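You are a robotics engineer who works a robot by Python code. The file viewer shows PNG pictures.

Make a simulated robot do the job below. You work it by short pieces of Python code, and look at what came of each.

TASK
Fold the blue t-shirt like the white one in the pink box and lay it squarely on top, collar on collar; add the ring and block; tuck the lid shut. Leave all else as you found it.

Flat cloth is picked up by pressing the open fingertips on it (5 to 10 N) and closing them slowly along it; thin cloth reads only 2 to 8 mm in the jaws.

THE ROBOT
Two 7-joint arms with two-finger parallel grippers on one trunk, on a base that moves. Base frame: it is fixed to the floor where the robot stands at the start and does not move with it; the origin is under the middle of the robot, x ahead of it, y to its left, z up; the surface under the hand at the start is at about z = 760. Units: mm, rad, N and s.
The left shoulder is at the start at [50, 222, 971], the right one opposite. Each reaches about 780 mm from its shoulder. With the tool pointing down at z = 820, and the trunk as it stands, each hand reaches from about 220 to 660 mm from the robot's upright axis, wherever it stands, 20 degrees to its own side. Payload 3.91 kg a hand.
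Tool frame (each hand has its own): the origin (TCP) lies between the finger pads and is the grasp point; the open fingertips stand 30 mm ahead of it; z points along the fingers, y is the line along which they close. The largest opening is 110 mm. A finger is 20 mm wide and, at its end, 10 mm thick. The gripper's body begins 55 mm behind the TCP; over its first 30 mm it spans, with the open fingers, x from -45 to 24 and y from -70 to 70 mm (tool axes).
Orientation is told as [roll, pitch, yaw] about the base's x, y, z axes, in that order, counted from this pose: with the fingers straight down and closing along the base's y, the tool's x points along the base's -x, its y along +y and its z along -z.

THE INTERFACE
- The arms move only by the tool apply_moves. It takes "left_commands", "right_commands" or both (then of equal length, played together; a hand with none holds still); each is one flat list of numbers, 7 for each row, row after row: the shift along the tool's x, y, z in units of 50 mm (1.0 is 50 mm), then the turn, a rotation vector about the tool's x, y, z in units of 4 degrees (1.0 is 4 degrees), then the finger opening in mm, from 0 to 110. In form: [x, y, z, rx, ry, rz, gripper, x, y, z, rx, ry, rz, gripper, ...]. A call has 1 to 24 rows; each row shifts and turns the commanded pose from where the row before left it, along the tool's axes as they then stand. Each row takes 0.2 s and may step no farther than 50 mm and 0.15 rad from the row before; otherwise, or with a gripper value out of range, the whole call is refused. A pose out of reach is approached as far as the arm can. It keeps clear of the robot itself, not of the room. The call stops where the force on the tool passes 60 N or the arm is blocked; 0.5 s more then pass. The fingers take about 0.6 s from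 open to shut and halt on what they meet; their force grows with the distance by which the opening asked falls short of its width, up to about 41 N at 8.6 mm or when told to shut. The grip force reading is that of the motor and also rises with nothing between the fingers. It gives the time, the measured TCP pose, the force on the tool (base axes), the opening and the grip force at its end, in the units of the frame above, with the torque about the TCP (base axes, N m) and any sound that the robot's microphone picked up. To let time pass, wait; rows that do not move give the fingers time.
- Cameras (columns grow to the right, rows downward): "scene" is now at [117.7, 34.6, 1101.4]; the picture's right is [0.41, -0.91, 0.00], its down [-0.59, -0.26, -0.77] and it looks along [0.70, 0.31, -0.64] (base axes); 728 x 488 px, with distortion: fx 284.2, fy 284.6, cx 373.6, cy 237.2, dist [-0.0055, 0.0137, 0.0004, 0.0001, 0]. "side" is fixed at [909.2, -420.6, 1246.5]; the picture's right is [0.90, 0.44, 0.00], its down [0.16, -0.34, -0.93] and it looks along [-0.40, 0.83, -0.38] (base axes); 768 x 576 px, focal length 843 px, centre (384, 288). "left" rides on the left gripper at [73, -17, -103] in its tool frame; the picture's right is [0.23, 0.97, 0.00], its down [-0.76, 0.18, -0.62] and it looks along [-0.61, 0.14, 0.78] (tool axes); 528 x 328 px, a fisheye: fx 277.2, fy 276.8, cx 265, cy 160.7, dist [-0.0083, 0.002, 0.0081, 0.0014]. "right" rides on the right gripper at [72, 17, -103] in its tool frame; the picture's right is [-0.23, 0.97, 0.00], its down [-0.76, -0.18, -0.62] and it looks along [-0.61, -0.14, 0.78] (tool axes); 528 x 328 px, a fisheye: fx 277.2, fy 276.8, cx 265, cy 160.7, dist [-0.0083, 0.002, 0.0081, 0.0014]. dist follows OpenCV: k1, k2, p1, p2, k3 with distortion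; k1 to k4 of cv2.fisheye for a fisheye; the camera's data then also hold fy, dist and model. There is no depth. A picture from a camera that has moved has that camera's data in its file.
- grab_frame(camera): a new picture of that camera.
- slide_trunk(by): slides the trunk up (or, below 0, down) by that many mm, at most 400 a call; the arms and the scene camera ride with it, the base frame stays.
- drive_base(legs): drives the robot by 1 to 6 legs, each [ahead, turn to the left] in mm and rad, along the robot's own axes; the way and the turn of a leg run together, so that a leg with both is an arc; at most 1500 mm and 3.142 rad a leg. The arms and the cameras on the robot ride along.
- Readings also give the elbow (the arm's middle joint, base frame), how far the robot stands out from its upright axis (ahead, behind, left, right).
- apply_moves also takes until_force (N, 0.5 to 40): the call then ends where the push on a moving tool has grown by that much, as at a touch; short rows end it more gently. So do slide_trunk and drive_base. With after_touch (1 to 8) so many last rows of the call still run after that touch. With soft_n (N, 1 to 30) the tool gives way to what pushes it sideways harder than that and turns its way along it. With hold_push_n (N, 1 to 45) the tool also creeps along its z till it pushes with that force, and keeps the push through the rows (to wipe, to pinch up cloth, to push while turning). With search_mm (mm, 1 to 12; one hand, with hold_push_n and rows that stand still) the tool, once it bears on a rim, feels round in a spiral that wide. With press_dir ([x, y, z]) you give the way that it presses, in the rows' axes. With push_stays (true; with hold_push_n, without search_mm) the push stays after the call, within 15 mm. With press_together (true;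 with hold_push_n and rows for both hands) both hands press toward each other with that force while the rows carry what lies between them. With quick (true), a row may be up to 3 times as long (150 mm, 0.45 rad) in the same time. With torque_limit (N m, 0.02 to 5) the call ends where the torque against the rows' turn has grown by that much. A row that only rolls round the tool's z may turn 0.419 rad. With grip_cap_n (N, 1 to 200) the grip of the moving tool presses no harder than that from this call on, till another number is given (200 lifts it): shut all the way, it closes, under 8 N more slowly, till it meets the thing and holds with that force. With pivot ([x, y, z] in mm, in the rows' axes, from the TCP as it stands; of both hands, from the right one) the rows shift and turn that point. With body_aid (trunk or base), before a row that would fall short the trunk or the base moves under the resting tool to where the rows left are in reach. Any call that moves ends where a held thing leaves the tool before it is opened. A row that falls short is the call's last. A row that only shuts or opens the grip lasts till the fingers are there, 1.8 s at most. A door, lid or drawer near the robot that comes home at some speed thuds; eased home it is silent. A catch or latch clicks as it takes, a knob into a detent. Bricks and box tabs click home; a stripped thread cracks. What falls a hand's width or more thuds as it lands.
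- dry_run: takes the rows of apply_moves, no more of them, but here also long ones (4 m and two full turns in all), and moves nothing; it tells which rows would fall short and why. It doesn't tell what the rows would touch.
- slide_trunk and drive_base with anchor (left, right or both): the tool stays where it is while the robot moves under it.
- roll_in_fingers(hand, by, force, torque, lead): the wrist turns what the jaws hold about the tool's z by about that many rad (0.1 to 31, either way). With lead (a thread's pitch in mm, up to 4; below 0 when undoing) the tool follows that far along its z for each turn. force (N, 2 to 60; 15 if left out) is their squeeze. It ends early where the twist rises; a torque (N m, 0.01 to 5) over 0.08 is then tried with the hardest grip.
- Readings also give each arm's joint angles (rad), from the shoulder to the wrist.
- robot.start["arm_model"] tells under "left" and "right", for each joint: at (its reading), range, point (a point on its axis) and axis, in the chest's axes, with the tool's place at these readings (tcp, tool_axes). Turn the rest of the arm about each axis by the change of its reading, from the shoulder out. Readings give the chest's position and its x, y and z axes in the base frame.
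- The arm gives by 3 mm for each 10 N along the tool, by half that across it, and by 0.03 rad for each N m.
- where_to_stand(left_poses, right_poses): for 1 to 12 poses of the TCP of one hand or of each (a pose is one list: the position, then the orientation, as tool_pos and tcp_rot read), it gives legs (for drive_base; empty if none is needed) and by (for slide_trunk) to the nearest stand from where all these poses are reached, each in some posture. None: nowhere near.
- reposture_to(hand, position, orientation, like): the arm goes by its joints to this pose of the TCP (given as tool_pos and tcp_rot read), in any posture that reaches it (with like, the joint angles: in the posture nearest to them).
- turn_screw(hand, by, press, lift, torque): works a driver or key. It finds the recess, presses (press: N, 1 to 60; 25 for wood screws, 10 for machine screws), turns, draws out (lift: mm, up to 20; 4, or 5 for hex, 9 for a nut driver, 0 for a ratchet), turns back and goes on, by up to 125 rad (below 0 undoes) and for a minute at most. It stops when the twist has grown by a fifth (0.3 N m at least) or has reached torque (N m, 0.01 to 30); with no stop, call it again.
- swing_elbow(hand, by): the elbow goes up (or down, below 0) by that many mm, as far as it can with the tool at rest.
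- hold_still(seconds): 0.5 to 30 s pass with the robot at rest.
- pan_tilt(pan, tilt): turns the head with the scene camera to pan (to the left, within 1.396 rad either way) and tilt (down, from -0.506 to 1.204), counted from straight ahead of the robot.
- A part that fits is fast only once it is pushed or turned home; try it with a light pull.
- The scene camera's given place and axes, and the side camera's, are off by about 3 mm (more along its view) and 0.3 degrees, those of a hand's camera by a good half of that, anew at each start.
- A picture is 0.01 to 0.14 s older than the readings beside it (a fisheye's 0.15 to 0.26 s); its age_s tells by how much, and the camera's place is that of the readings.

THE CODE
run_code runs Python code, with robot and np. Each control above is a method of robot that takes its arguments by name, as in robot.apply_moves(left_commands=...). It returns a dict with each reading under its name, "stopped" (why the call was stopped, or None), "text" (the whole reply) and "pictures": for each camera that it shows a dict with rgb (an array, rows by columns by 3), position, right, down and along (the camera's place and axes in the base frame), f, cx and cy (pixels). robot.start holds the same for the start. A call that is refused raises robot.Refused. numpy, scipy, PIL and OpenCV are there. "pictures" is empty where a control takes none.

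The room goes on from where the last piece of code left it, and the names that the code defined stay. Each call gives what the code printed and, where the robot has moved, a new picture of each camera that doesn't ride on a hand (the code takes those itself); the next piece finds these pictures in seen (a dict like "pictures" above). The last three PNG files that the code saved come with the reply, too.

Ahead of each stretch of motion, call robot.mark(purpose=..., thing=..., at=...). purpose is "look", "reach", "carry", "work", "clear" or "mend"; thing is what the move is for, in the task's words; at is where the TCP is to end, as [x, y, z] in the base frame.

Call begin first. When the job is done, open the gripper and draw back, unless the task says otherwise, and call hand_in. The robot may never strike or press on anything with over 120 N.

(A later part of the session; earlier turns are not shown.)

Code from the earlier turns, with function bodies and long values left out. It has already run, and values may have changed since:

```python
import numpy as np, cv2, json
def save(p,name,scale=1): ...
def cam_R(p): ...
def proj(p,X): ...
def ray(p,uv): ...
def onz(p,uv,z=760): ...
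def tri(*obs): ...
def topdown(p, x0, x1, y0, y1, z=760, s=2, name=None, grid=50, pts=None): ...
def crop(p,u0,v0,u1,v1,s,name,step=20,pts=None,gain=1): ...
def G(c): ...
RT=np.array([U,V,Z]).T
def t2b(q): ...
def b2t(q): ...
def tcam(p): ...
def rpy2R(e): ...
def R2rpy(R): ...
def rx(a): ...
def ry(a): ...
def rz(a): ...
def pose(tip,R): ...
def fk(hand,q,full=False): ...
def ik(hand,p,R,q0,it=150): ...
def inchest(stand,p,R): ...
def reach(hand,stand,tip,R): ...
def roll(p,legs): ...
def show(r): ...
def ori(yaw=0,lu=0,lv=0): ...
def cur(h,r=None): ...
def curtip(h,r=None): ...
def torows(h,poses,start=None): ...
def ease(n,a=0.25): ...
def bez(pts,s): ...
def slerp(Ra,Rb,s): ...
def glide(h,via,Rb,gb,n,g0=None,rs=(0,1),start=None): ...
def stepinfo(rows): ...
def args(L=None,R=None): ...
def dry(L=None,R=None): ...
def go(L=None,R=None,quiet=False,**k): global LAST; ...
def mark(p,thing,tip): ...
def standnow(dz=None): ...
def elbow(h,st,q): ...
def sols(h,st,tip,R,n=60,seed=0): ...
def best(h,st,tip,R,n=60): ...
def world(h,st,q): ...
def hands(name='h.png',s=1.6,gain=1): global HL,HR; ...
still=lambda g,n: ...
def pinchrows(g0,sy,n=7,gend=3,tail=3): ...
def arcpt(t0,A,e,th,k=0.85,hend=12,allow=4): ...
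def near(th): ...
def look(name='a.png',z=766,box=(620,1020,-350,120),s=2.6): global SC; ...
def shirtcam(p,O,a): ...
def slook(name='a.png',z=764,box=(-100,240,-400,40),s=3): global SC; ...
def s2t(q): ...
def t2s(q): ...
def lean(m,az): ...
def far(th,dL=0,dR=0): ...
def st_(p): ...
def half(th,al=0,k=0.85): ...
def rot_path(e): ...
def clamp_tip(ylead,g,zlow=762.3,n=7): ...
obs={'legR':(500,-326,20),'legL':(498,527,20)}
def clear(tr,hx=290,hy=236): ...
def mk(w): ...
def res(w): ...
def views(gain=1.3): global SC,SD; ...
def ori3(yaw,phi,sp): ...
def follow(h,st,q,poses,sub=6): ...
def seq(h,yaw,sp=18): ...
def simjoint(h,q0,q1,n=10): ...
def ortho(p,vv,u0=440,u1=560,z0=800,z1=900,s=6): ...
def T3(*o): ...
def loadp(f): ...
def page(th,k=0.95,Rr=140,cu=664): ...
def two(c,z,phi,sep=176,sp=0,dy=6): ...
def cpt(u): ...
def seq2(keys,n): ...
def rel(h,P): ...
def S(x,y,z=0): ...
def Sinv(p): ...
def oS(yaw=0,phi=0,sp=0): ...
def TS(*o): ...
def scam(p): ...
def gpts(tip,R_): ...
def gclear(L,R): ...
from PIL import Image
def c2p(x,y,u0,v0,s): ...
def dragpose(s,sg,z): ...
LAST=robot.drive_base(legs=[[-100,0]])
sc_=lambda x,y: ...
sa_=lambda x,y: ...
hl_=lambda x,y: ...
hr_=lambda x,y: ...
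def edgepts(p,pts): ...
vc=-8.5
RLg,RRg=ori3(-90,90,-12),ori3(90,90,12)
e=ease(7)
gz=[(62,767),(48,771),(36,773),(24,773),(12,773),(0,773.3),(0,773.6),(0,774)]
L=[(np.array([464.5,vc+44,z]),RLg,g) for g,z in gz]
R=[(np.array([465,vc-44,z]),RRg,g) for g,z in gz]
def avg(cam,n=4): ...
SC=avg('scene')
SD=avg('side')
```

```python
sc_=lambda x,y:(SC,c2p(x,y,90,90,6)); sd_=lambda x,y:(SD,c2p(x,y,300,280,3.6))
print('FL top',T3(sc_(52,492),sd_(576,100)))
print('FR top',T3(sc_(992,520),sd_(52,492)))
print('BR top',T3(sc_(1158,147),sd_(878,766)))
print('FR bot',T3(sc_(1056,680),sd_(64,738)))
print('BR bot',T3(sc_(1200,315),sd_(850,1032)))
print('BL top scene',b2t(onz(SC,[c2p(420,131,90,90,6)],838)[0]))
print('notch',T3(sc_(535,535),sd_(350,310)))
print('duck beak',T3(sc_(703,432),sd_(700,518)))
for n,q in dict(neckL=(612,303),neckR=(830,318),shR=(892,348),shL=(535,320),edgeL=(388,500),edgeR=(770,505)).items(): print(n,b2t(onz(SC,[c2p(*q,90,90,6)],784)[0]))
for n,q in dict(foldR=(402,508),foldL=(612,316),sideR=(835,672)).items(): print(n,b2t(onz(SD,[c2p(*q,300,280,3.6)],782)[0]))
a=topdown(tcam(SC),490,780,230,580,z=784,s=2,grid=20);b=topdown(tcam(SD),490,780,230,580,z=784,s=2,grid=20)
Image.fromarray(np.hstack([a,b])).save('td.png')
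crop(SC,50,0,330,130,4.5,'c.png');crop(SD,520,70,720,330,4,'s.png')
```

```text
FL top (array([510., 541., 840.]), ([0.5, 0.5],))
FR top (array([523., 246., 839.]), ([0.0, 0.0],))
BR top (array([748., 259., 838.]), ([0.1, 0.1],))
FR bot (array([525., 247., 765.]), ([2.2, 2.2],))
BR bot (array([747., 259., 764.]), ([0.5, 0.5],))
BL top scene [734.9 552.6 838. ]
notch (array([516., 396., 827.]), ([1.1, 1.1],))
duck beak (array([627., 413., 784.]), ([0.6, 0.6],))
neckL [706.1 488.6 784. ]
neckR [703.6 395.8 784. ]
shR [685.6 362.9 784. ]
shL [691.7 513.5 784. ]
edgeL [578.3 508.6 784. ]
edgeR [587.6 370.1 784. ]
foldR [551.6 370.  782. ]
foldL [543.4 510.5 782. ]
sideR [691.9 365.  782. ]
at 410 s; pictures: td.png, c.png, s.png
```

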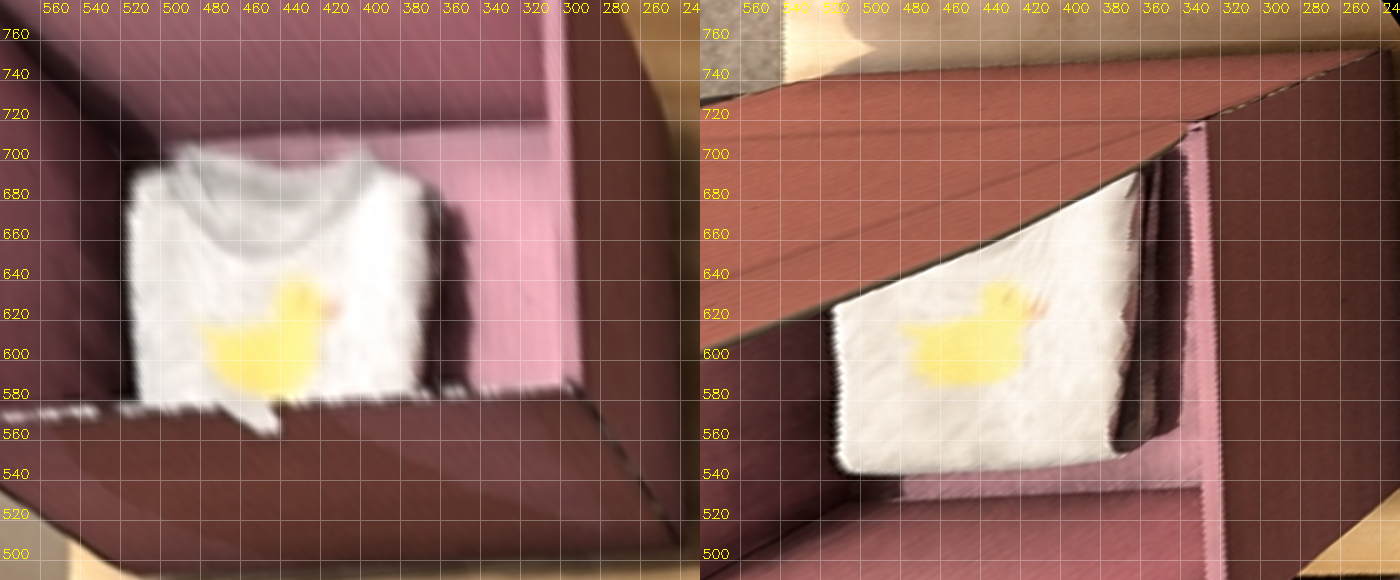

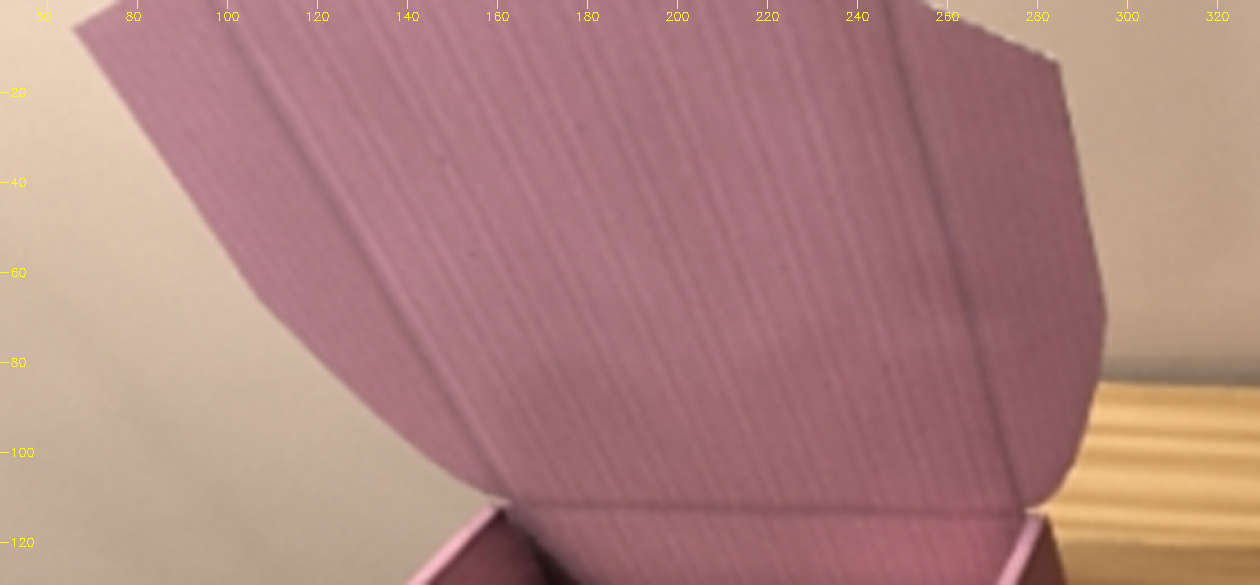

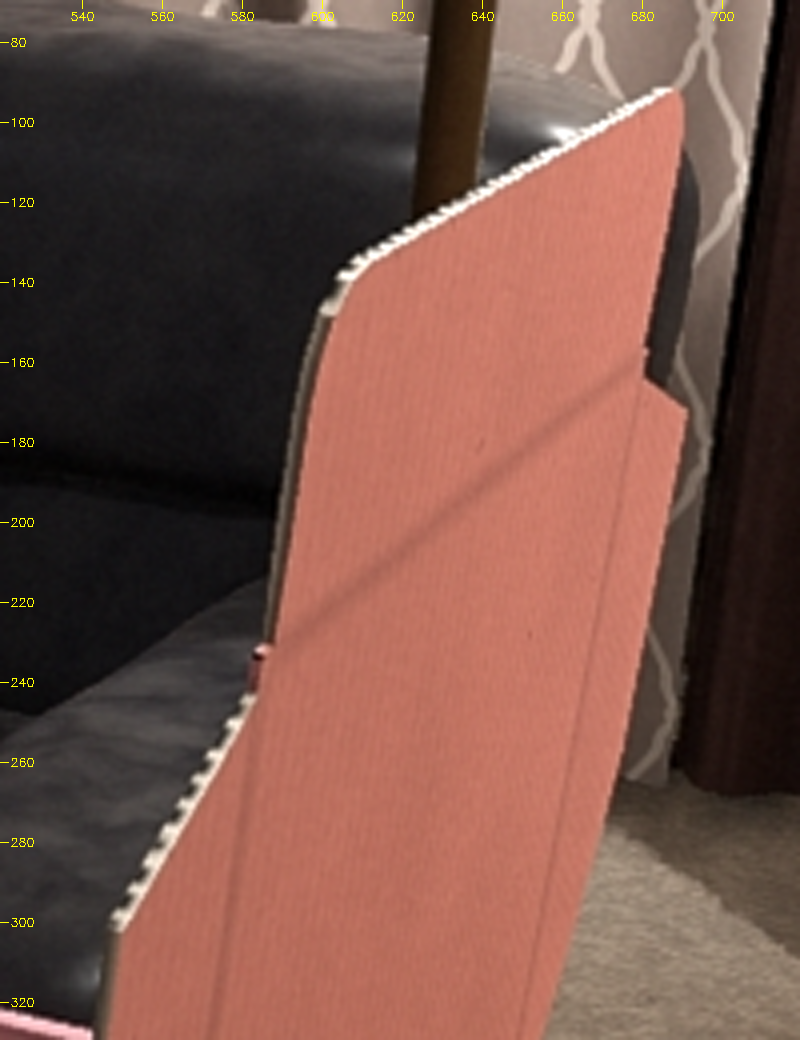

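```python
a_=lambda x,y:(SC,c2p(x,y,50,0,4.5)); b_=lambda x,y:(SD,c2p(x,y,520,70,4))
print('R wing tip',T3(a_(1057,62),b_(118,925)));print('L wing tip',T3(a_(75,30),b_(686,410)))
OB=np.array([516.5,393.5,0]);aB=2.8
def B(x,y,z=0): return OB+rz(aB)@np.array([x,y,0.])+[0,0,z]
def Binv(p): return np.round(rz(-aB)@(np.array(p,float)-OB),1)
def oB(yaw=0,phi=0,sp=0): return RT@rz(aB)@RT.T@ori3(yaw,phi,sp)
def bcam(p):
    q=dict(tcam(p));M=rz(-aB);q['position']=M@(np.array(q['position'])-OB)
    for k in('right','down','along'): q[k]=M@np.array(q[k])
    return q
def TB(*o):
    r=tri(*o);return Binv(b2t(r[0])),r[1]
print(TB(a_(1057,62),b_(118,925)),TB(a_(75,30),b_(686,410)))
for q in[(510,541,840),(523,246,839),(748,259,838),(735,552.6,838),(543,510,782),(552,370,782),(706,489,784),(704,396,784)]: print(Binv(q))
print(obs)
qL=np.array(LAST['left_joint angles']);qR=np.array(LAST['right_joint angles']);print(qL,qR)
```

```text
R wing tip (array([ 761.,  209., 1027.]), ([0.8, 0.8],))
L wing tip (array([ 741.,  609., 1026.]), ([0.4, 0.4],))
(array([ 234.7, -195.8, 1026.7]), [0.8, 0.8]) (array([ 234.5,  204.1, 1025.8]), [0.4, 0.4])
[  0.7 147.6 840. ]
[  -0.7 -147.6  839. ]
[ 224.7 -145.6  838. ]
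[226.  148.2 838. ]
[ 32.2 115.1 782. ]
[ 34.3 -25.2 782. ]
[193.9  86.1 784. ]
[187.4  -6.7 784. ]
{'legR': (500, -326, 20), 'legL': (498, 527, 20)}
[ 1.   0.4 -2.   1.9 -0.9 -1.4  0.4] [ 0.9  0.5 -2.   1.9 -0.9 -1.6  0.4]
at 410 s; pictures: none, as the robot has not moved
```

```python
def pair(u,v,z,phi,a=0,g=0,half=44,sp=12):
    M=RT@rz(a)@RT.T;c=np.array([u,v,z],float)
    return (c+rz(a)@[0,half,0],M@ori3(-90,phi,-sp),g),(c+rz(a)@[0,-half,0],M@ori3(90,phi,sp),g)
from scipy.interpolate import PchipInterpolator as PI
def pathp(keys,n,a=.25,w=None):
    K=np.array(keys,float);w=np.array(w if w is not None else [1,1,1,2.5]+[0]*(K.shape[1]-4))
    d=np.r_[0,np.cumsum(np.linalg.norm(np.diff(K,axis=0)*w,axis=1)+1e-3)];f=PI(d/d[-1],K,axis=0);return f(ease(n,a))
keys=[(465,vc,774,90,0),(468,vc,805,78,0),(482,vc+2,850,56,1),(497,vc+8,900,30,2),(485,vc+18,955,15,3.5),(440,vc+26,1005,10,4.8)]
P=[pair(*k) for k in pathp(keys,20)];L=[p[0] for p in P];R=[p[1] for p in P]
dry(L,R);st=standnow()
for h,PP,q in(('left',L,qL),('right',R,qR)):
    o=follow(h,st,q,PP[::4]+[PP[-1]]);print(h);[print('  ',x) for x in o]
    if h=='left':qL1=np.array(o[-1][0])
    else:qR1=np.array(o[-1][0])
for dz in(97,197):
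    st2=(165,405,2.8,dz);print('dz',dz)
    PP=[pair(*B(x,44,z),phi,aB) for x,z,phi in[(45,1005,5),(40,915,3),(100,880,8),(146,815,12),(175,840,20)]]
    for i,h,q in((0,'left',qL1),(1,'right',qR1)):
        o=follow(h,st2,q,[p[i] for p in PP]);print(h);[print('  ',x) for x in o]
p0=(8.5,-19.2,np.radians(4.82))
for legs in([[0,1.32],[400,0],[40,-1.355],[70,0]],[[20,1.36],[380,0],[60,-1.395],[70,0]],[[0,1.4],[385,0],[60,-1.435],[85,0]]):
    tr=roll(p0,legs);print(legs,np.round(tr[149][:2]),np.round(tr[-1][:2]),np.degrees(tr[-1][2]).round(1),clear(tr[:150]),clear(tr))
```

```text
{'left_commands': (np.float64(20.1), np.float64(0.128)), 'right_commands': (np.float64(20.0), np.float64(0.128))}
every row is in reach
left
   ([0.62, 0.53, -1.6, 1.87, -1.03, -1.17, 0.22], np.float64(0.0), np.float64(0.0), [184.0, 352.0, 852.0])
   ([0.61, 0.55, -1.36, 2.12, -0.51, -1.17, -0.18], np.float64(0.0), np.float64(0.0), [184.0, 358.0, 856.0])
   ([0.95, 0.47, -1.12, 2.12, 0.43, -1.51, -0.39], np.float64(0.1), np.float64(0.0), [258.0, 342.0, 917.0])
   ([1.56, 0.49, -1.36, 1.81, 1.33, -1.46, -0.34], np.float64(0.1), np.float64(0.0), [301.0, 351.0, 1071.0])
   ([1.9, 0.52, -1.54, 1.75, 1.79, -1.45, -0.34], np.float64(0.1), np.float64(0.0), [283.0, 357.0, 1158.0])
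   ([2.0, 0.54, -1.6, 1.79, 1.87, -1.43, -0.32], np.float64(0.0), np.float64(0.0), [271.0, 361.0, 1178.0])
right
   ([0.51, 0.6, -1.51, 1.93, -1.06, -1.28, 0.18], np.float64(0.0), np.float64(0.0), [216.0, -377.0, 845.0])
   ([0.46, 0.61, -1.23, 2.19, -0.6, -1.27, -0.2], np.float64(0.0), np.float64(0.0), [209.0, -381.0, 843.0])
   ([0.79, 0.52, -0.96, 2.22, 0.35, -1.61, -0.44], np.float64(0.0), np.float64(0.0), [286.0, -353.0, 890.0])
   ([1.47, 0.56, -1.25, 1.88, 1.28, -1.55, -0.31], np.float64(0.1), np.float64(0.0), [350.0, -357.0, 1050.0])
   ([1.9, 0.53, -1.54, 1.76, 1.78, -1.46, -0.33], np.float64(0.1), np.float64(0.0), [341.0, -349.0, 1156.0])
   ([2.0, 0.53, -1.6, 1.79, 1.87, -1.43, -0.32], np.float64(0.0), np.float64(0.0), [331.0, -350.0, 1179.0])
dz 97
left
   ([2.02, 0.6, -1.6, 1.88, 1.97, -1.45, -0.29], np.float64(0.0), np.float64(0.0), [427.0, 793.0, 1180.0])
   ([1.83, 0.63, -1.66, 1.98, 1.79, -1.33, -0.24], np.float64(0.0), np.float64(0.0), [441.0, 800.0, 1131.0])
   ([1.7, 0.59, -1.65, 1.83, 1.61, -1.3, -0.34], np.float64(0.2), np.float64(0.0), [453.0, 790.0, 1100.0])
   ([1.51, 0.54, -1.63, 1.68, 1.4, -1.21, -0.42], np.float64(0.0), np.float64(0.0), [462.0, 778.0, 1051.0])
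   ([1.5, 0.54, -1.56, 1.69, 1.27, -1.22, -0.42], np.float64(0.1), np.float64(0.0), [462.0, 779.0, 1050.0])
right
   ([2.02, 0.51, -1.59, 1.83, 1.96, -1.44, -0.24], np.float64(0.0), np.float64(0.0), [475.0, 71.0, 1185.0])
   ([1.83, 0.53, -1.65, 1.93, 1.78, -1.32, -0.18], np.float64(0.0), np.float64(0.0), [491.0, 66.0, 1135.0])
   ([1.7, 0.49, -1.65, 1.78, 1.61, -1.29, -0.29], np.float64(0.2), np.float64(0.0), [501.0, 76.0, 1103.0])
   ([1.52, 0.45, -1.64, 1.63, 1.4, -1.21, -0.38], np.float64(0.0), np.float64(0.0), [507.0, 88.0, 1052.0])
   ([1.51, 0.45, -1.58, 1.64, 1.26, -1.22, -0.37], np.float64(0.1), np.float64(0.0), [507.0, 87.0, 1052.0])
dz 197
left
   ([1.78, 0.63, -1.64, 2.0, 1.71, -1.33, -0.22], np.float64(0.1), np.float64(0.0), [442.0, 801.0, 1221.0])
   ([1.55, 0.63, -1.68, 1.99, 1.5, -1.25, -0.21], np.float64(0.0), np.float64(0.0), [448.0, 801.0, 1161.0])
   ([1.42, 0.58, -1.63, 1.8, 1.35, -1.22, -0.34], np.float64(0.2), np.float64(0.0), [453.0, 788.0, 1127.0])
   ([1.23, 0.5, -1.58, 1.57, 1.18, -1.12, -0.47], np.float64(0.0), np.float64(0.0), [453.0, 768.0, 1079.0])
   ([1.22, 0.51, -1.5, 1.6, 1.03, -1.13, -0.46], np.float64(0.1), np.float64(0.0), [451.0, 770.0, 1076.0])
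right
   ([1.79, 0.53, -1.64, 1.95, 1.71, -1.32, -0.16], np.float64(0.1), np.float64(0.0), [493.0, 65.0, 1224.0])
   ([1.56, 0.53, -1.69, 1.94, 1.49, -1.25, -0.15], np.float64(0.0), np.float64(0.0), [499.0, 66.0, 1162.0])
   ([1.43, 0.48, -1.64, 1.75, 1.34, -1.22, -0.29], np.float64(0.2), np.float64(0.0), [501.0, 78.0, 1128.0])
   ([1.24, 0.41, -1.59, 1.52, 1.17, -1.13, -0.42], np.float64(0.0), np.float64(0.0), [496.0, 97.0, 1078.0])
   ([1.23, 0.42, -1.52, 1.55, 1.02, -1.14, -0.41], np.float64(0.1), np.float64(0.0), [494.0, 95.0, 1076.0])
[[0, 1.32], [400, 0], [40, -1.355], [70, 0]] [103. 400.] [172. 403.] 2.8 {'legR': 201, 'legL': 64} {'legR': 201, 'legL': 41}
[[20, 1.36], [380, 0], [60, -1.395], [70, 0]] [110. 408.] [180. 412.] 2.8 {'legR': 200, 'legL': 66} {'legR': 200, 'legL': 33}
[[0, 1.4], [385, 0], [60, -1.435], [85, 0]] [ 81. 402.] [166. 407.] 2.8 {'legR': 201, 'legL': 94} {'legR': 201, 'legL': 47}
at 410 s; pictures: scene, side
```

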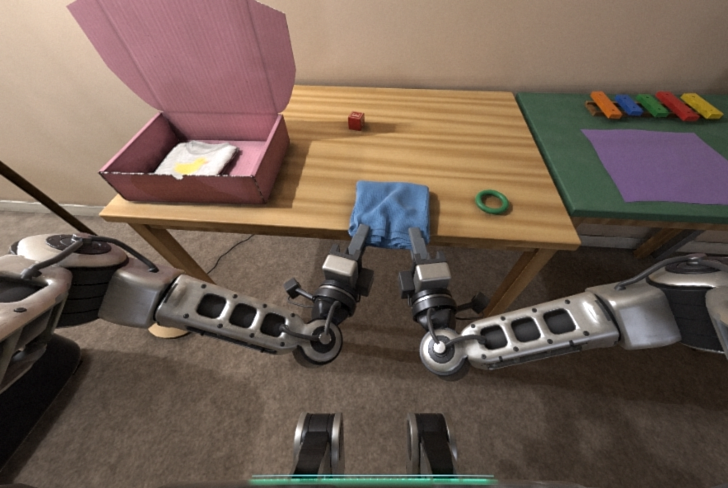

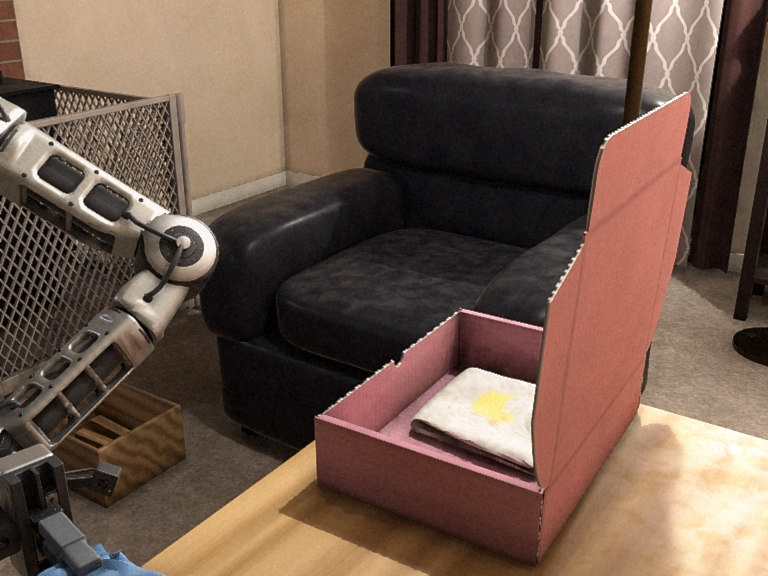

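```python
keys=[(465,vc,774,90,0),(468,vc,805,78,0),(482,vc+2,850,56,1),(497,vc+6,895,32,2),(495,vc+11,935,18,3)]
P=[pair(*k) for k in pathp(keys,16)];L=[p[0] for p in P];R=[p[1] for p in P]
dry(L,R)
mark('carry','blue t-shirt',B(150,88,815))
go(L,R)
hands('h1.png',1.3,1.3)
SC=G('scene');crop(SC,300,110,480,290,5.5,'c.png',gain=1.3)
```

```text
{'left_commands': (np.float64(16.7), np.float64(0.115)), 'right_commands': (np.float64(16.8), np.float64(0.115))}
every row is in reach
t 413.6 stopped None
left tip [492.1  46.7 935.9] z [0.32, -0.19, -0.93] y [0.95, 0.05, 0.31] F [-1.3 -0.5 -0.5] gap 6.1 gf 22.6 elb [ 302.8  345.2 1087. ]
right tip [497.  -40.  935.8] z [0.29, 0.22, -0.93] y [-0.95, -0.05, -0.31] F [-1.4 -1.2 -0.5] gap 6.3 gf 23.9 elb [ 352.9 -354.2 1063. ]
stand [  8.5 -19.2] 4.82 chest z 1070.3
at 415 s; pictures: scene, side, h1.png, c.png
```

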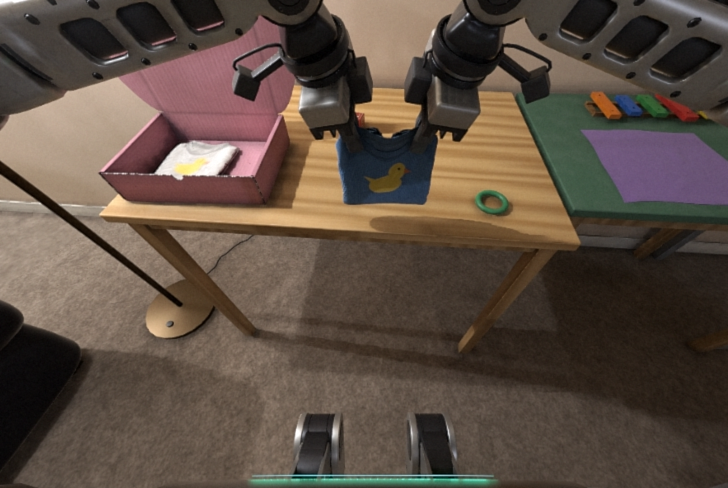

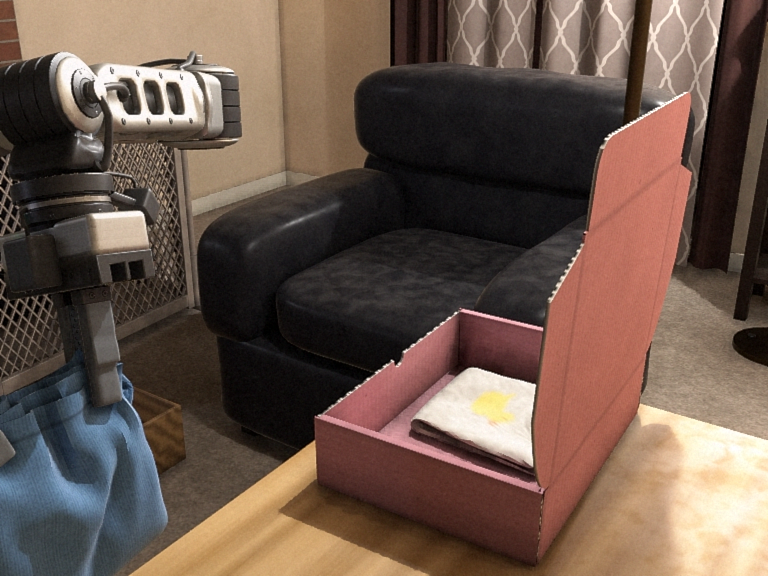

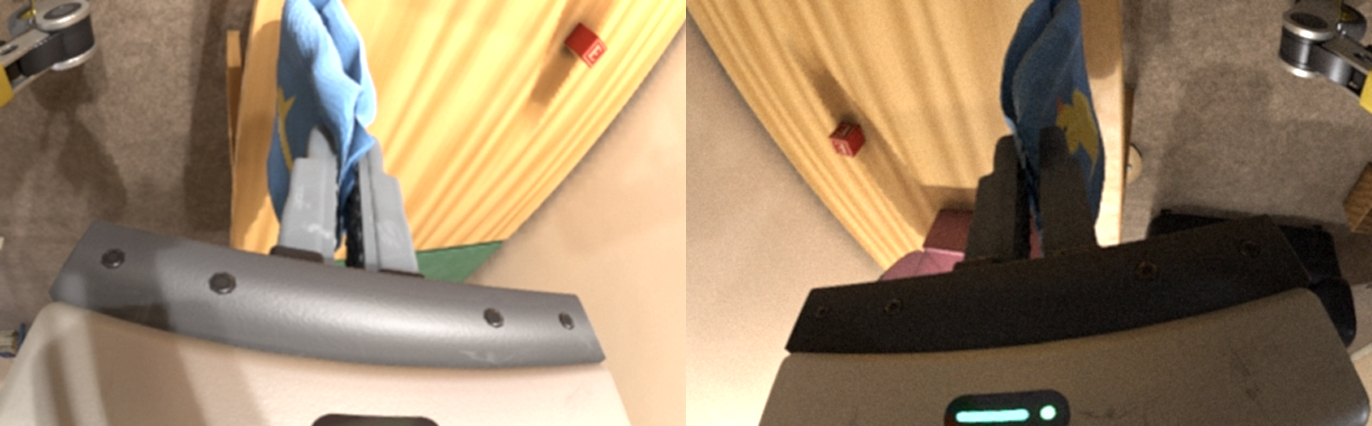

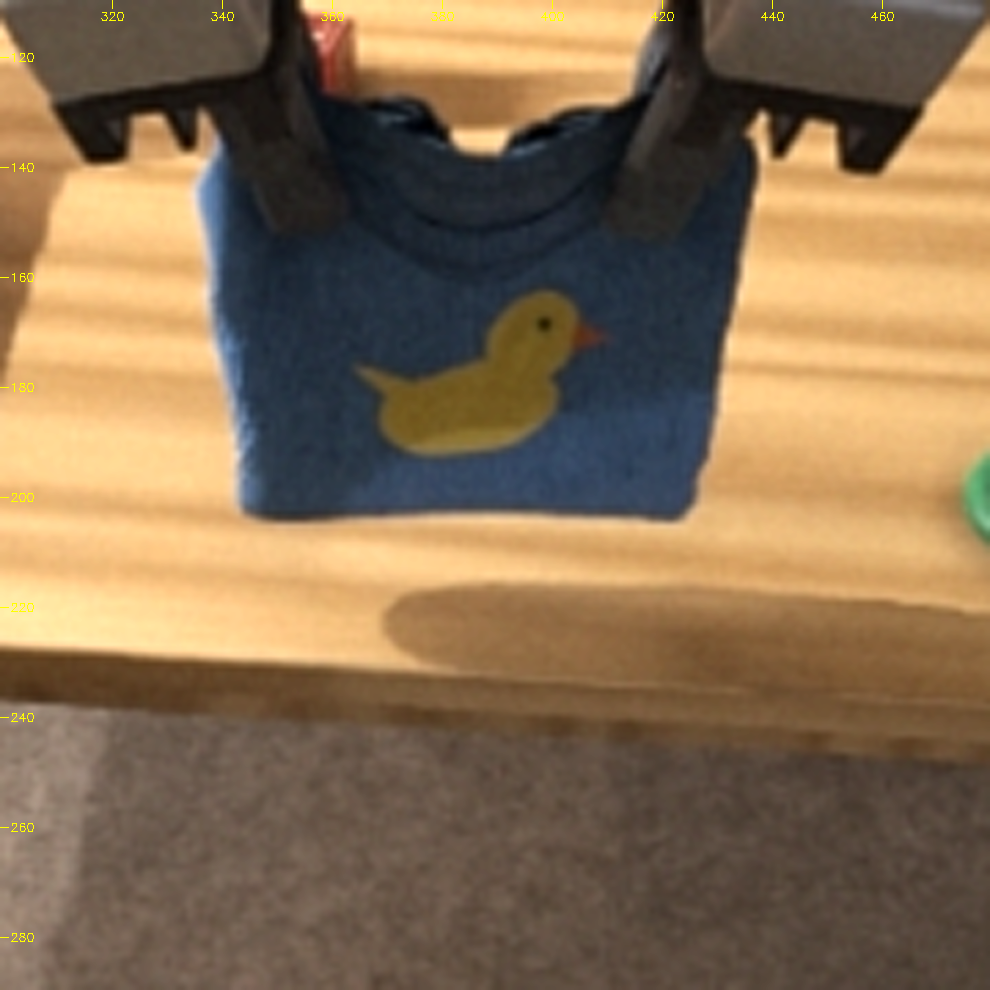

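```python
keys=[(495,vc+11,935,18,3),(455,vc+18,978,10,4),(405,vc+30,997,4,4.8)]
P=[pair(*k) for k in pathp(keys,9,a=.35)];L=[p[0] for p in P];R=[p[1] for p in P]
dry(L,R)
go(L,R)
LAST=robot.drive_base(legs=[[0,1.4],[385,0],[60,-1.435]]);show(LAST)
hands('h1.png',1.3,1.3)
```

```text
{'left_commands': (np.float64(18.6), np.float64(0.045)), 'right_commands': (np.float64(18.2), np.float64(0.045))}
every row is in reach
t 417.1 stopped None
left tip [401.9  66.2 996.4] z [0.08, -0.21, -0.97] y [0.99, 0.08, 0.07] F [-0.8 -0.3  1.2] gap 6.0 gf 22.0 elb [ 287.5  366.1 1115. ]
right tip [408.6 -22.9 997.3] z [0.05, 0.21, -0.98] y [-0.99, -0.09, -0.07] F [-0.3 -2.6  1.4] gap 6.1 gf 24.1 elb [ 361.4 -329.7 1092. ]
stand [  8.5 -19.2] 4.82 chest z 1069.1
t 426.7 stopped None
left tip [475.4 483.  996.7] z [0.08, -0.21, -0.97] y [1.0, 0.07, 0.07] F [0. 1. 1.] gap 5.4 gf 40.8 elb [ 365.6  785.5 1115. ]
right tip [480.7 394.  996.6] z [0.05, 0.21, -0.98] y [-1.0, -0.07, -0.07] F [-2.   1.1 -2.6] gap 6.1 gf 24.0 elb [ 427.7   87.9 1091. ]
stand [ 83.3 407.8] 3.84 chest z 1069.1
at 428 s; pictures: scene, side, h1.png
```

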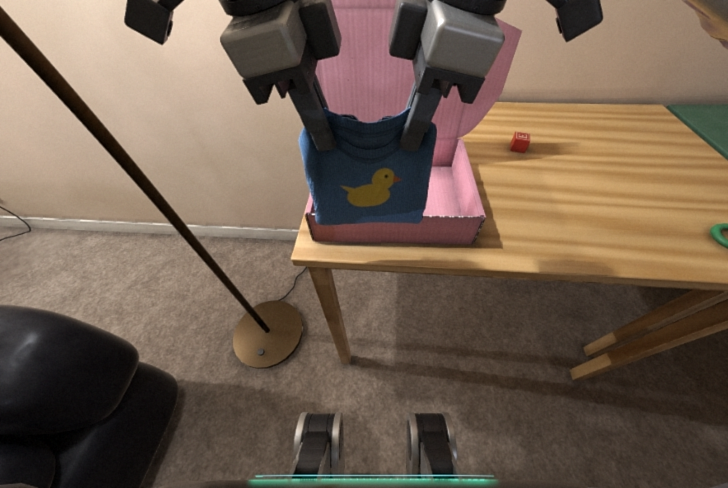

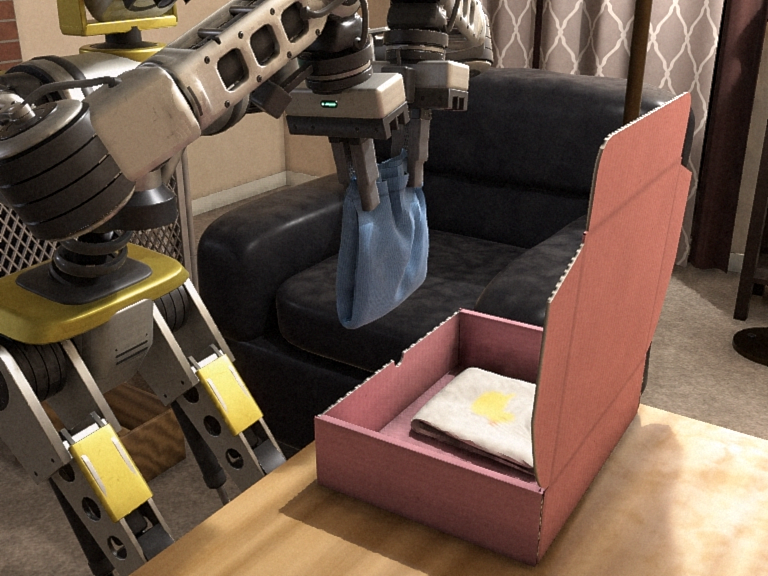

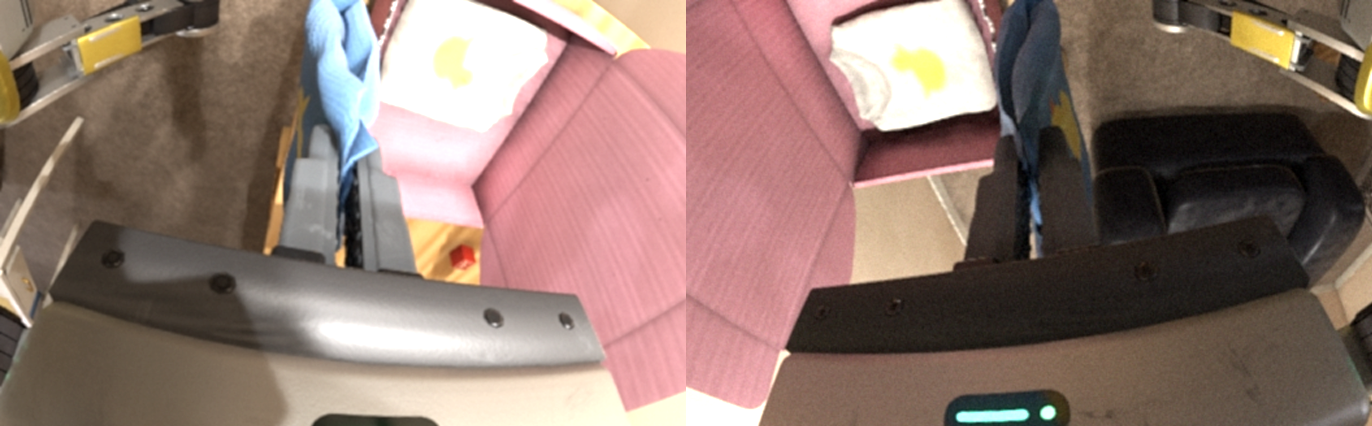

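```python
SC=G('scene');SD=G('side')
crop(HL,270,0,470,130,6,'hl.png',gain=0.95)
crop(HR,80,0,280,130,6,'hr.png',gain=1.05)
a=topdown(bcam(HL),-10,240,-60,160,z=782,s=3,grid=20);b=topdown(bcam(HR),-10,240,-60,160,z=782,s=3,grid=20)
Image.fromarray(np.hstack([a,b])).save('td.png')
```

```text
at 428 s; pictures: hl.png, hr.png, td.png
```

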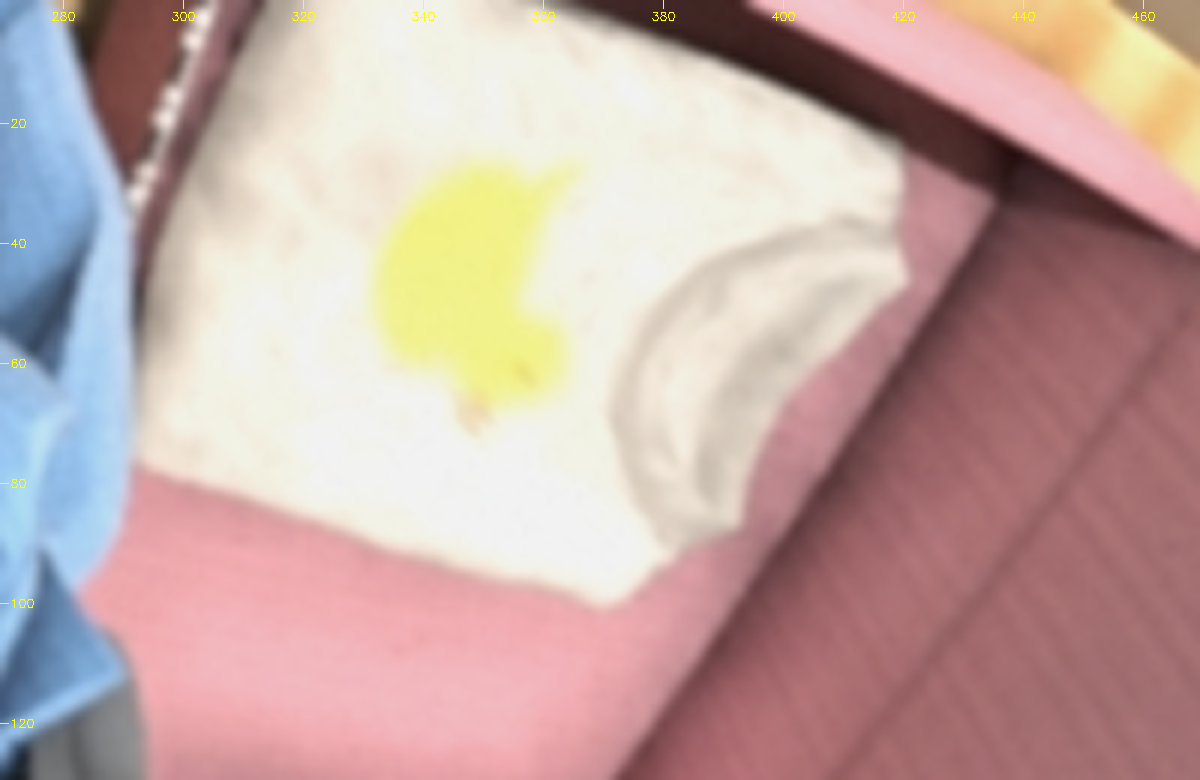

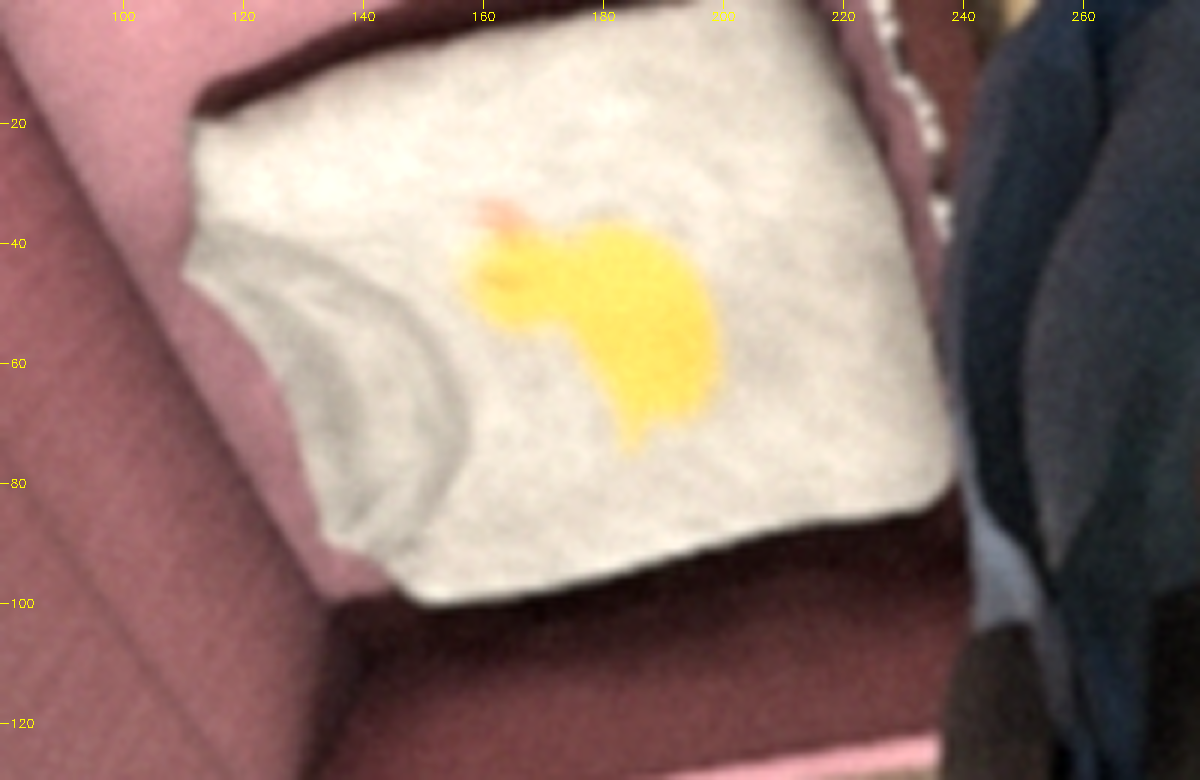

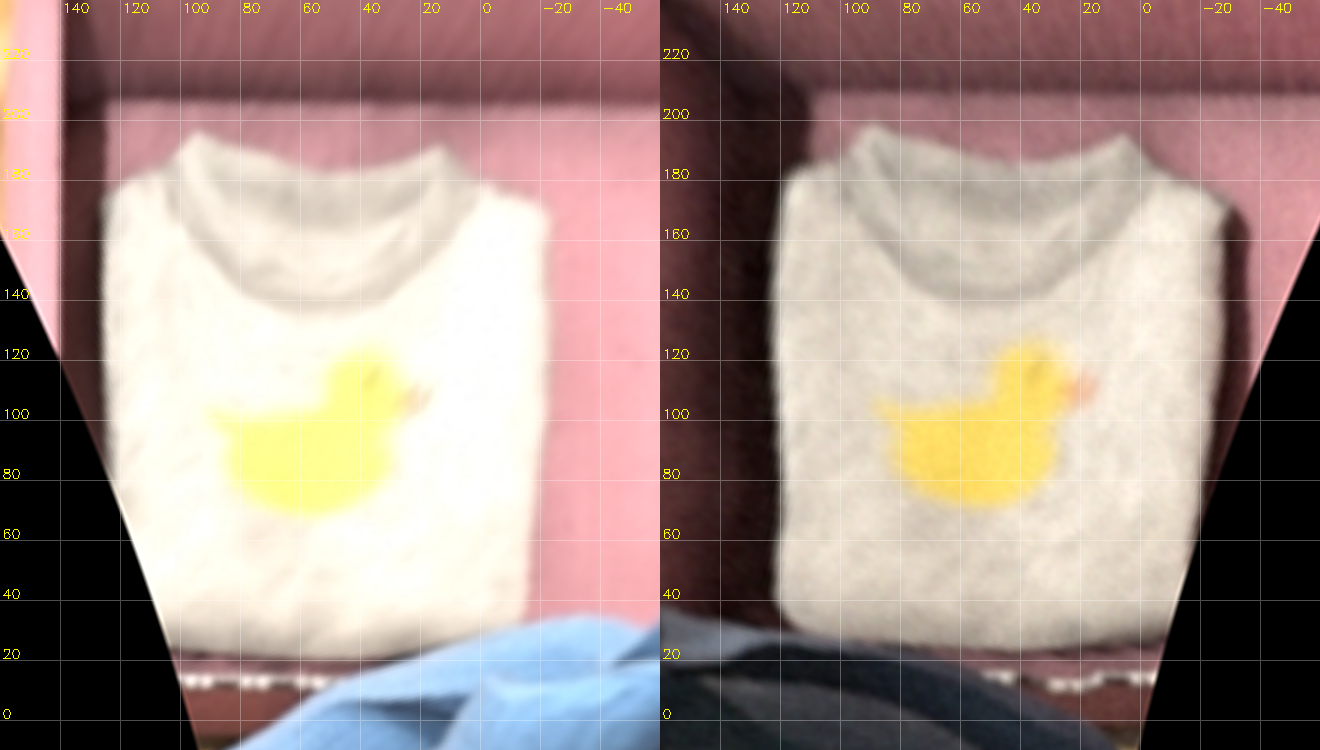

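```python
crop(SC,280,90,500,260,5,'c.png',gain=1.3)
crop(SD,300,130,480,350,4.5,'s.png',gain=1.3)
```

```text
at 428 s; pictures: c.png, s.png
```

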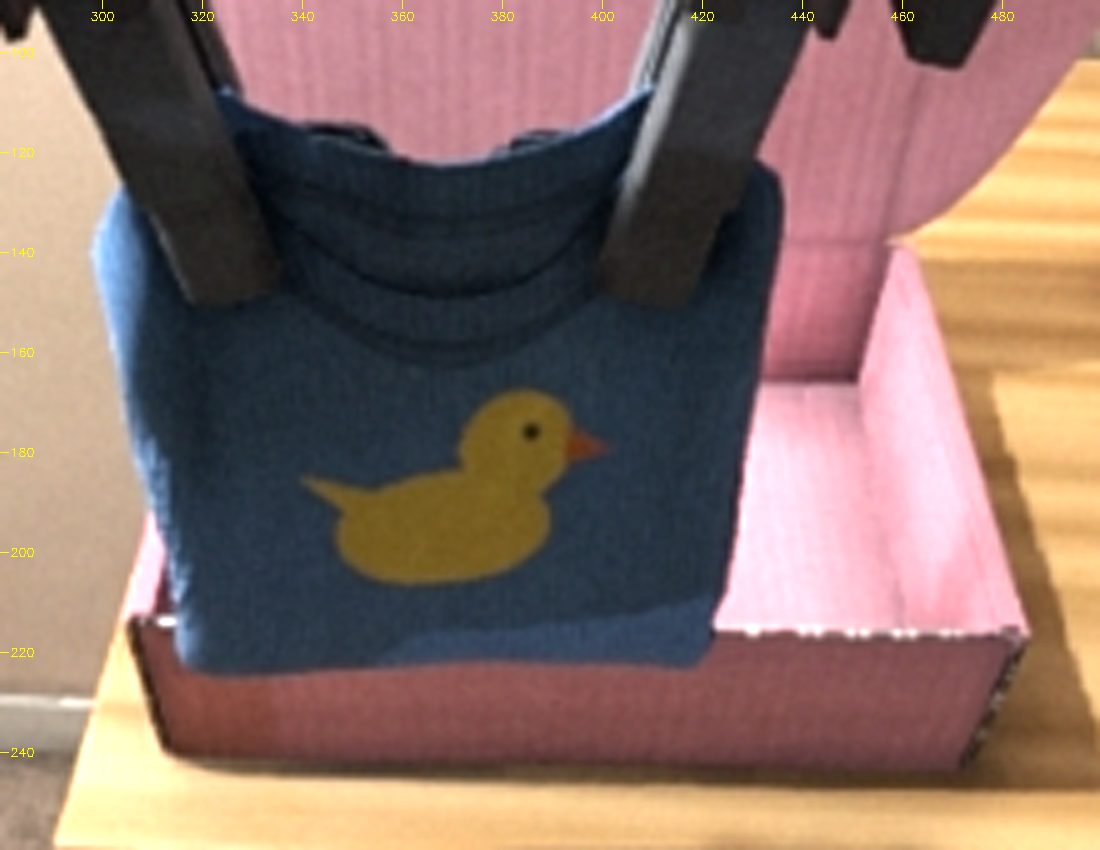

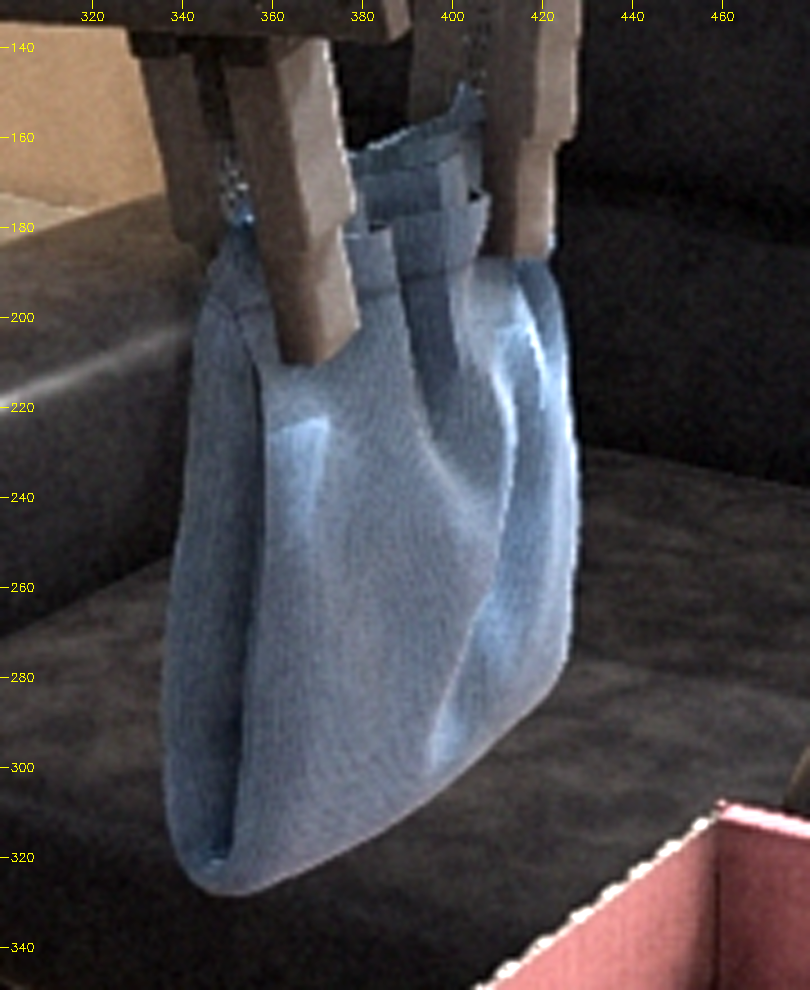

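```python
hl_=lambda x,y:(HL,c2p(x,y,270,0,6)); hr_=lambda x,y:(HR,c2p(x,y,80,0,6)); sc_=lambda x,y:(SC,c2p(x,y,280,90,5)); sd_=lambda x,y:(SD,c2p(x,y,300,130,4.5))
print('W neckL',TB(hl_(908,282),hr_(325,542)))
print('W neckR',TB(hl_(740,528),hr_(183,272)))
print('W shR',TB(hl_(608,606),hr_(193,120)))
print('W shL',TB(hl_(905,148),hr_(420,605)))
print('W beak',TB(hl_(478,432),hr_(490,200)))
print('W tail',TB(hl_(582,163),hr_(635,455)))
print('floor BL',TB(hl_(997,203),hr_(325,603)))
print('blue foldR',TB(sc_(700,662),sd_(205,892)))
print('blue foldL',TB(sc_(190,668),sd_(545,695)))
print('blue neckL',TB(sc_(225,90),sd_(465,88)))
print('tips',Binv(curtip('left')),Binv(curtip('right')))
print('FR top',TB(sc_(1030,635),(SD,c2p(52,492,300,280,3.6))),'FL top',TB(sc_(128,617),sd_(722,803)))
# blue landmarks on hanging plane
def onplane(p,uv,x):
    q=bcam(p);d=ray(q,[uv])[0];t=(x-q['position'][0])/d[0];return np.round(q['position']+t*d,1)
for n,q in dict(beak=(610,448),tail=(298,480),neckL=(225,90),neckR=(655,88),neckC=(440,165),foldC=(450,662),foldL=(178,660),foldR=(712,655),shL=(92,255),shR=(783,190)).items(): print(n,onplane(SC,c2p(*q,280,90,5),-42))
```

```text
W neckL (array([201.5,  93. , 776.7]), [1.1, 1.1])
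W neckR (array([200.8,   7.4, 772.2]), [1.0, 1.0])
W shR (array([176.2, -28.3, 773.1]), [1.0, 1.0])
W shL (array([186.1, 123.1, 772. ]), [2.8, 2.8])
W beak (array([112. ,  15.5, 778.7]), [0.4, 0.4])
W tail (array([104.9,  90.4, 779.5]), [0.6, 0.6])
floor BL (array([222.9, 119.7, 764.3]), [1.1, 1.1])
blue foldR (array([-44.3, -28.3, 872.6]), [1.5, 1.5])
blue foldL (array([-41.7, 123.6, 868.3]), [2.3, 2.3])
blue neckL (array([ -44.2,   87.6, 1040.8]), [1.3, 1.3])
tips [-36.7  91.4 996.7] [-35.7   2.3 996.6]
FR top (array([  -0.5, -144.7,  838.4]), [2.2, 2.2]) FL top (array([  0.9, 152.1, 839.3]), [2.0, 2.0])
beak [-42.    4.8 951. ]
tail [-42.   83.5 939.3]
neckL [ -42.    88.5 1041. ]
neckR [ -42.     2.9 1042.3]
neckC [ -42.    45.8 1025.5]
foldC [-42.   45.4 870.1]
foldL [-42.  125.6 869.3]
foldR [-42.  -30.6 874.8]
shL [ -42.   122.9 1003.6]
shR [ -42.   -26.1 1020.7]
at 428 s; pictures: none, as the robot has not moved
```

```python
mark('carry','blue t-shirt',B(142,95,817))
LAST=robot.drive_base(legs=[[75,0]]);show(LAST)
c=Binv((curtip('left')+curtip('right'))/2);print(c)
keys=[(c[0],c[1],c[2],4,3.8),(38,50,950,3,3.2),(39,51,918,2,2.8),(52,51,903,0,2.8),(80,51,888,0,2.8),(105,51,869,2,2.8),(124,51,848,5,2.8),(134,51,832,8,2.8)]
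K=pathp(keys,20,a=.2,w=[1,1,1,0,0])
P=[pair(*B(x,y,z),phi,a) for x,y,z,phi,a in K];L=[p[0] for p in P];R=[p[1] for p in P]
d=dry(L,R)
```

```text
t 429.7 stopped None
left tip [549.4 488.7 996.5] z [0.08, -0.21, -0.97] y [1.0, 0.07, 0.07] F [-2.  -0.7  0.2] gap 5.4 gf 40.5 elb [ 439.7  790.6 1115. ]
right tip [554.9 399.9 996.6] z [0.05, 0.21, -0.98] y [-1.0, -0.07, -0.07] F [-1.3 -1.7 -0.3] gap 6.1 gf 23.7 elb [ 501.7   93.1 1091. ]
stand [155.1 411.1] 4.13 chest z 1069.1
[ 38.1  49.  996.5]
{'left_commands': (np.float64(13.6), np.float64(0.026)), 'right_commands': (np.float64(13.6), np.float64(0.026))}
every row is in reach
at 430 s; pictures: scene, side
```

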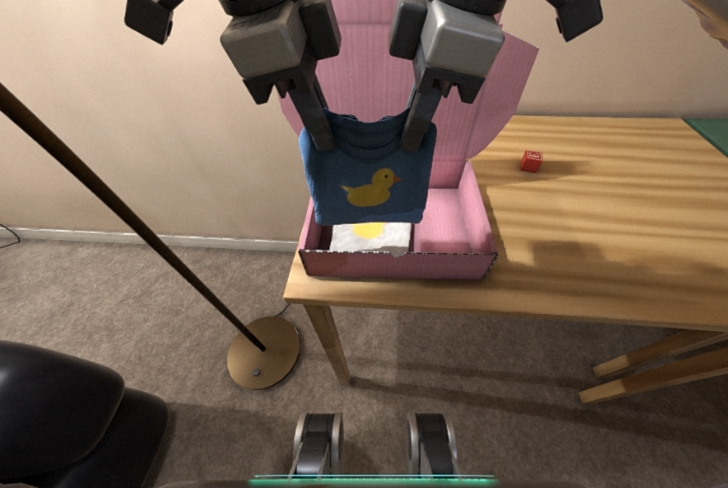

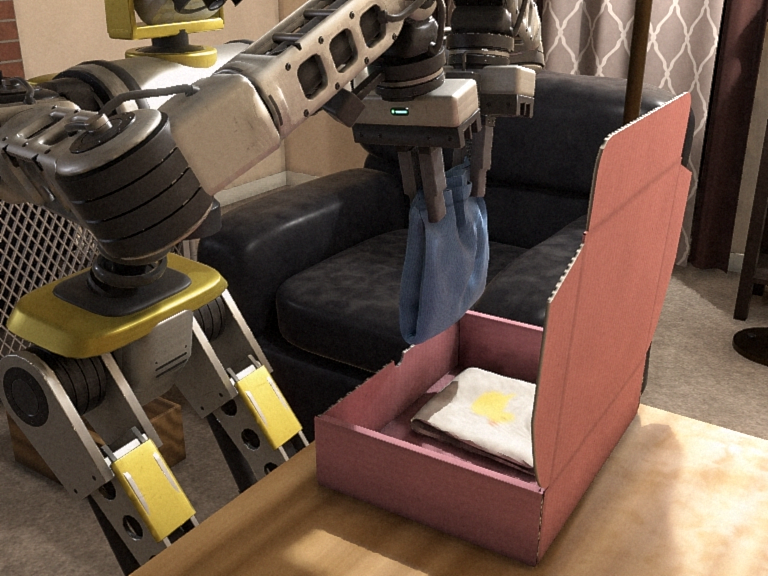

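```python
keys=[(c[0],c[1],c[2],4,3.8),(38,49.5,950,3,3.2),(39,50,918,2,2.8),(52,50.5,903,0,2.8),(80,51,888,0,2.8)]
K=pathp(keys,12,a=.25,w=[1,1,1,0,0])
P=[pair(*B(x,y,z),phi,a) for x,y,z,phi,a in K];L=[p[0] for p in P];R=[p[1] for p in P]
go(L,R)
SC=G('scene');SD=G('side');hands('h1.png',1.3,1.1)
crop(SC,280,120,500,290,5,'c.png',gain=1.2)
crop(SD,370,230,590,480,4,'s.png',gain=1.2)
```

```text
t 434.8 stopped None
left tip [591.6 492.2 887.6] z [0.01, -0.21, -0.98] y [1.0, 0.05, 0.0] F [-1.9  0.6  0.5] gap 5.4 gf 41.2 elb [ 446.7  784.6 1056. ]
right tip [595.8 404.3 888.2] z [-0.0, 0.21, -0.98] y [-1.0, -0.05, -0.01] F [-1.  -3.4  0.3] gap 6.1 gf 23.2 elb [ 501.4   95.  1033. ]
stand [155.5 411.1] 4.13 chest z 1069.1
at 435 s; pictures: scene, side, h1.png, c.png, s.png
```

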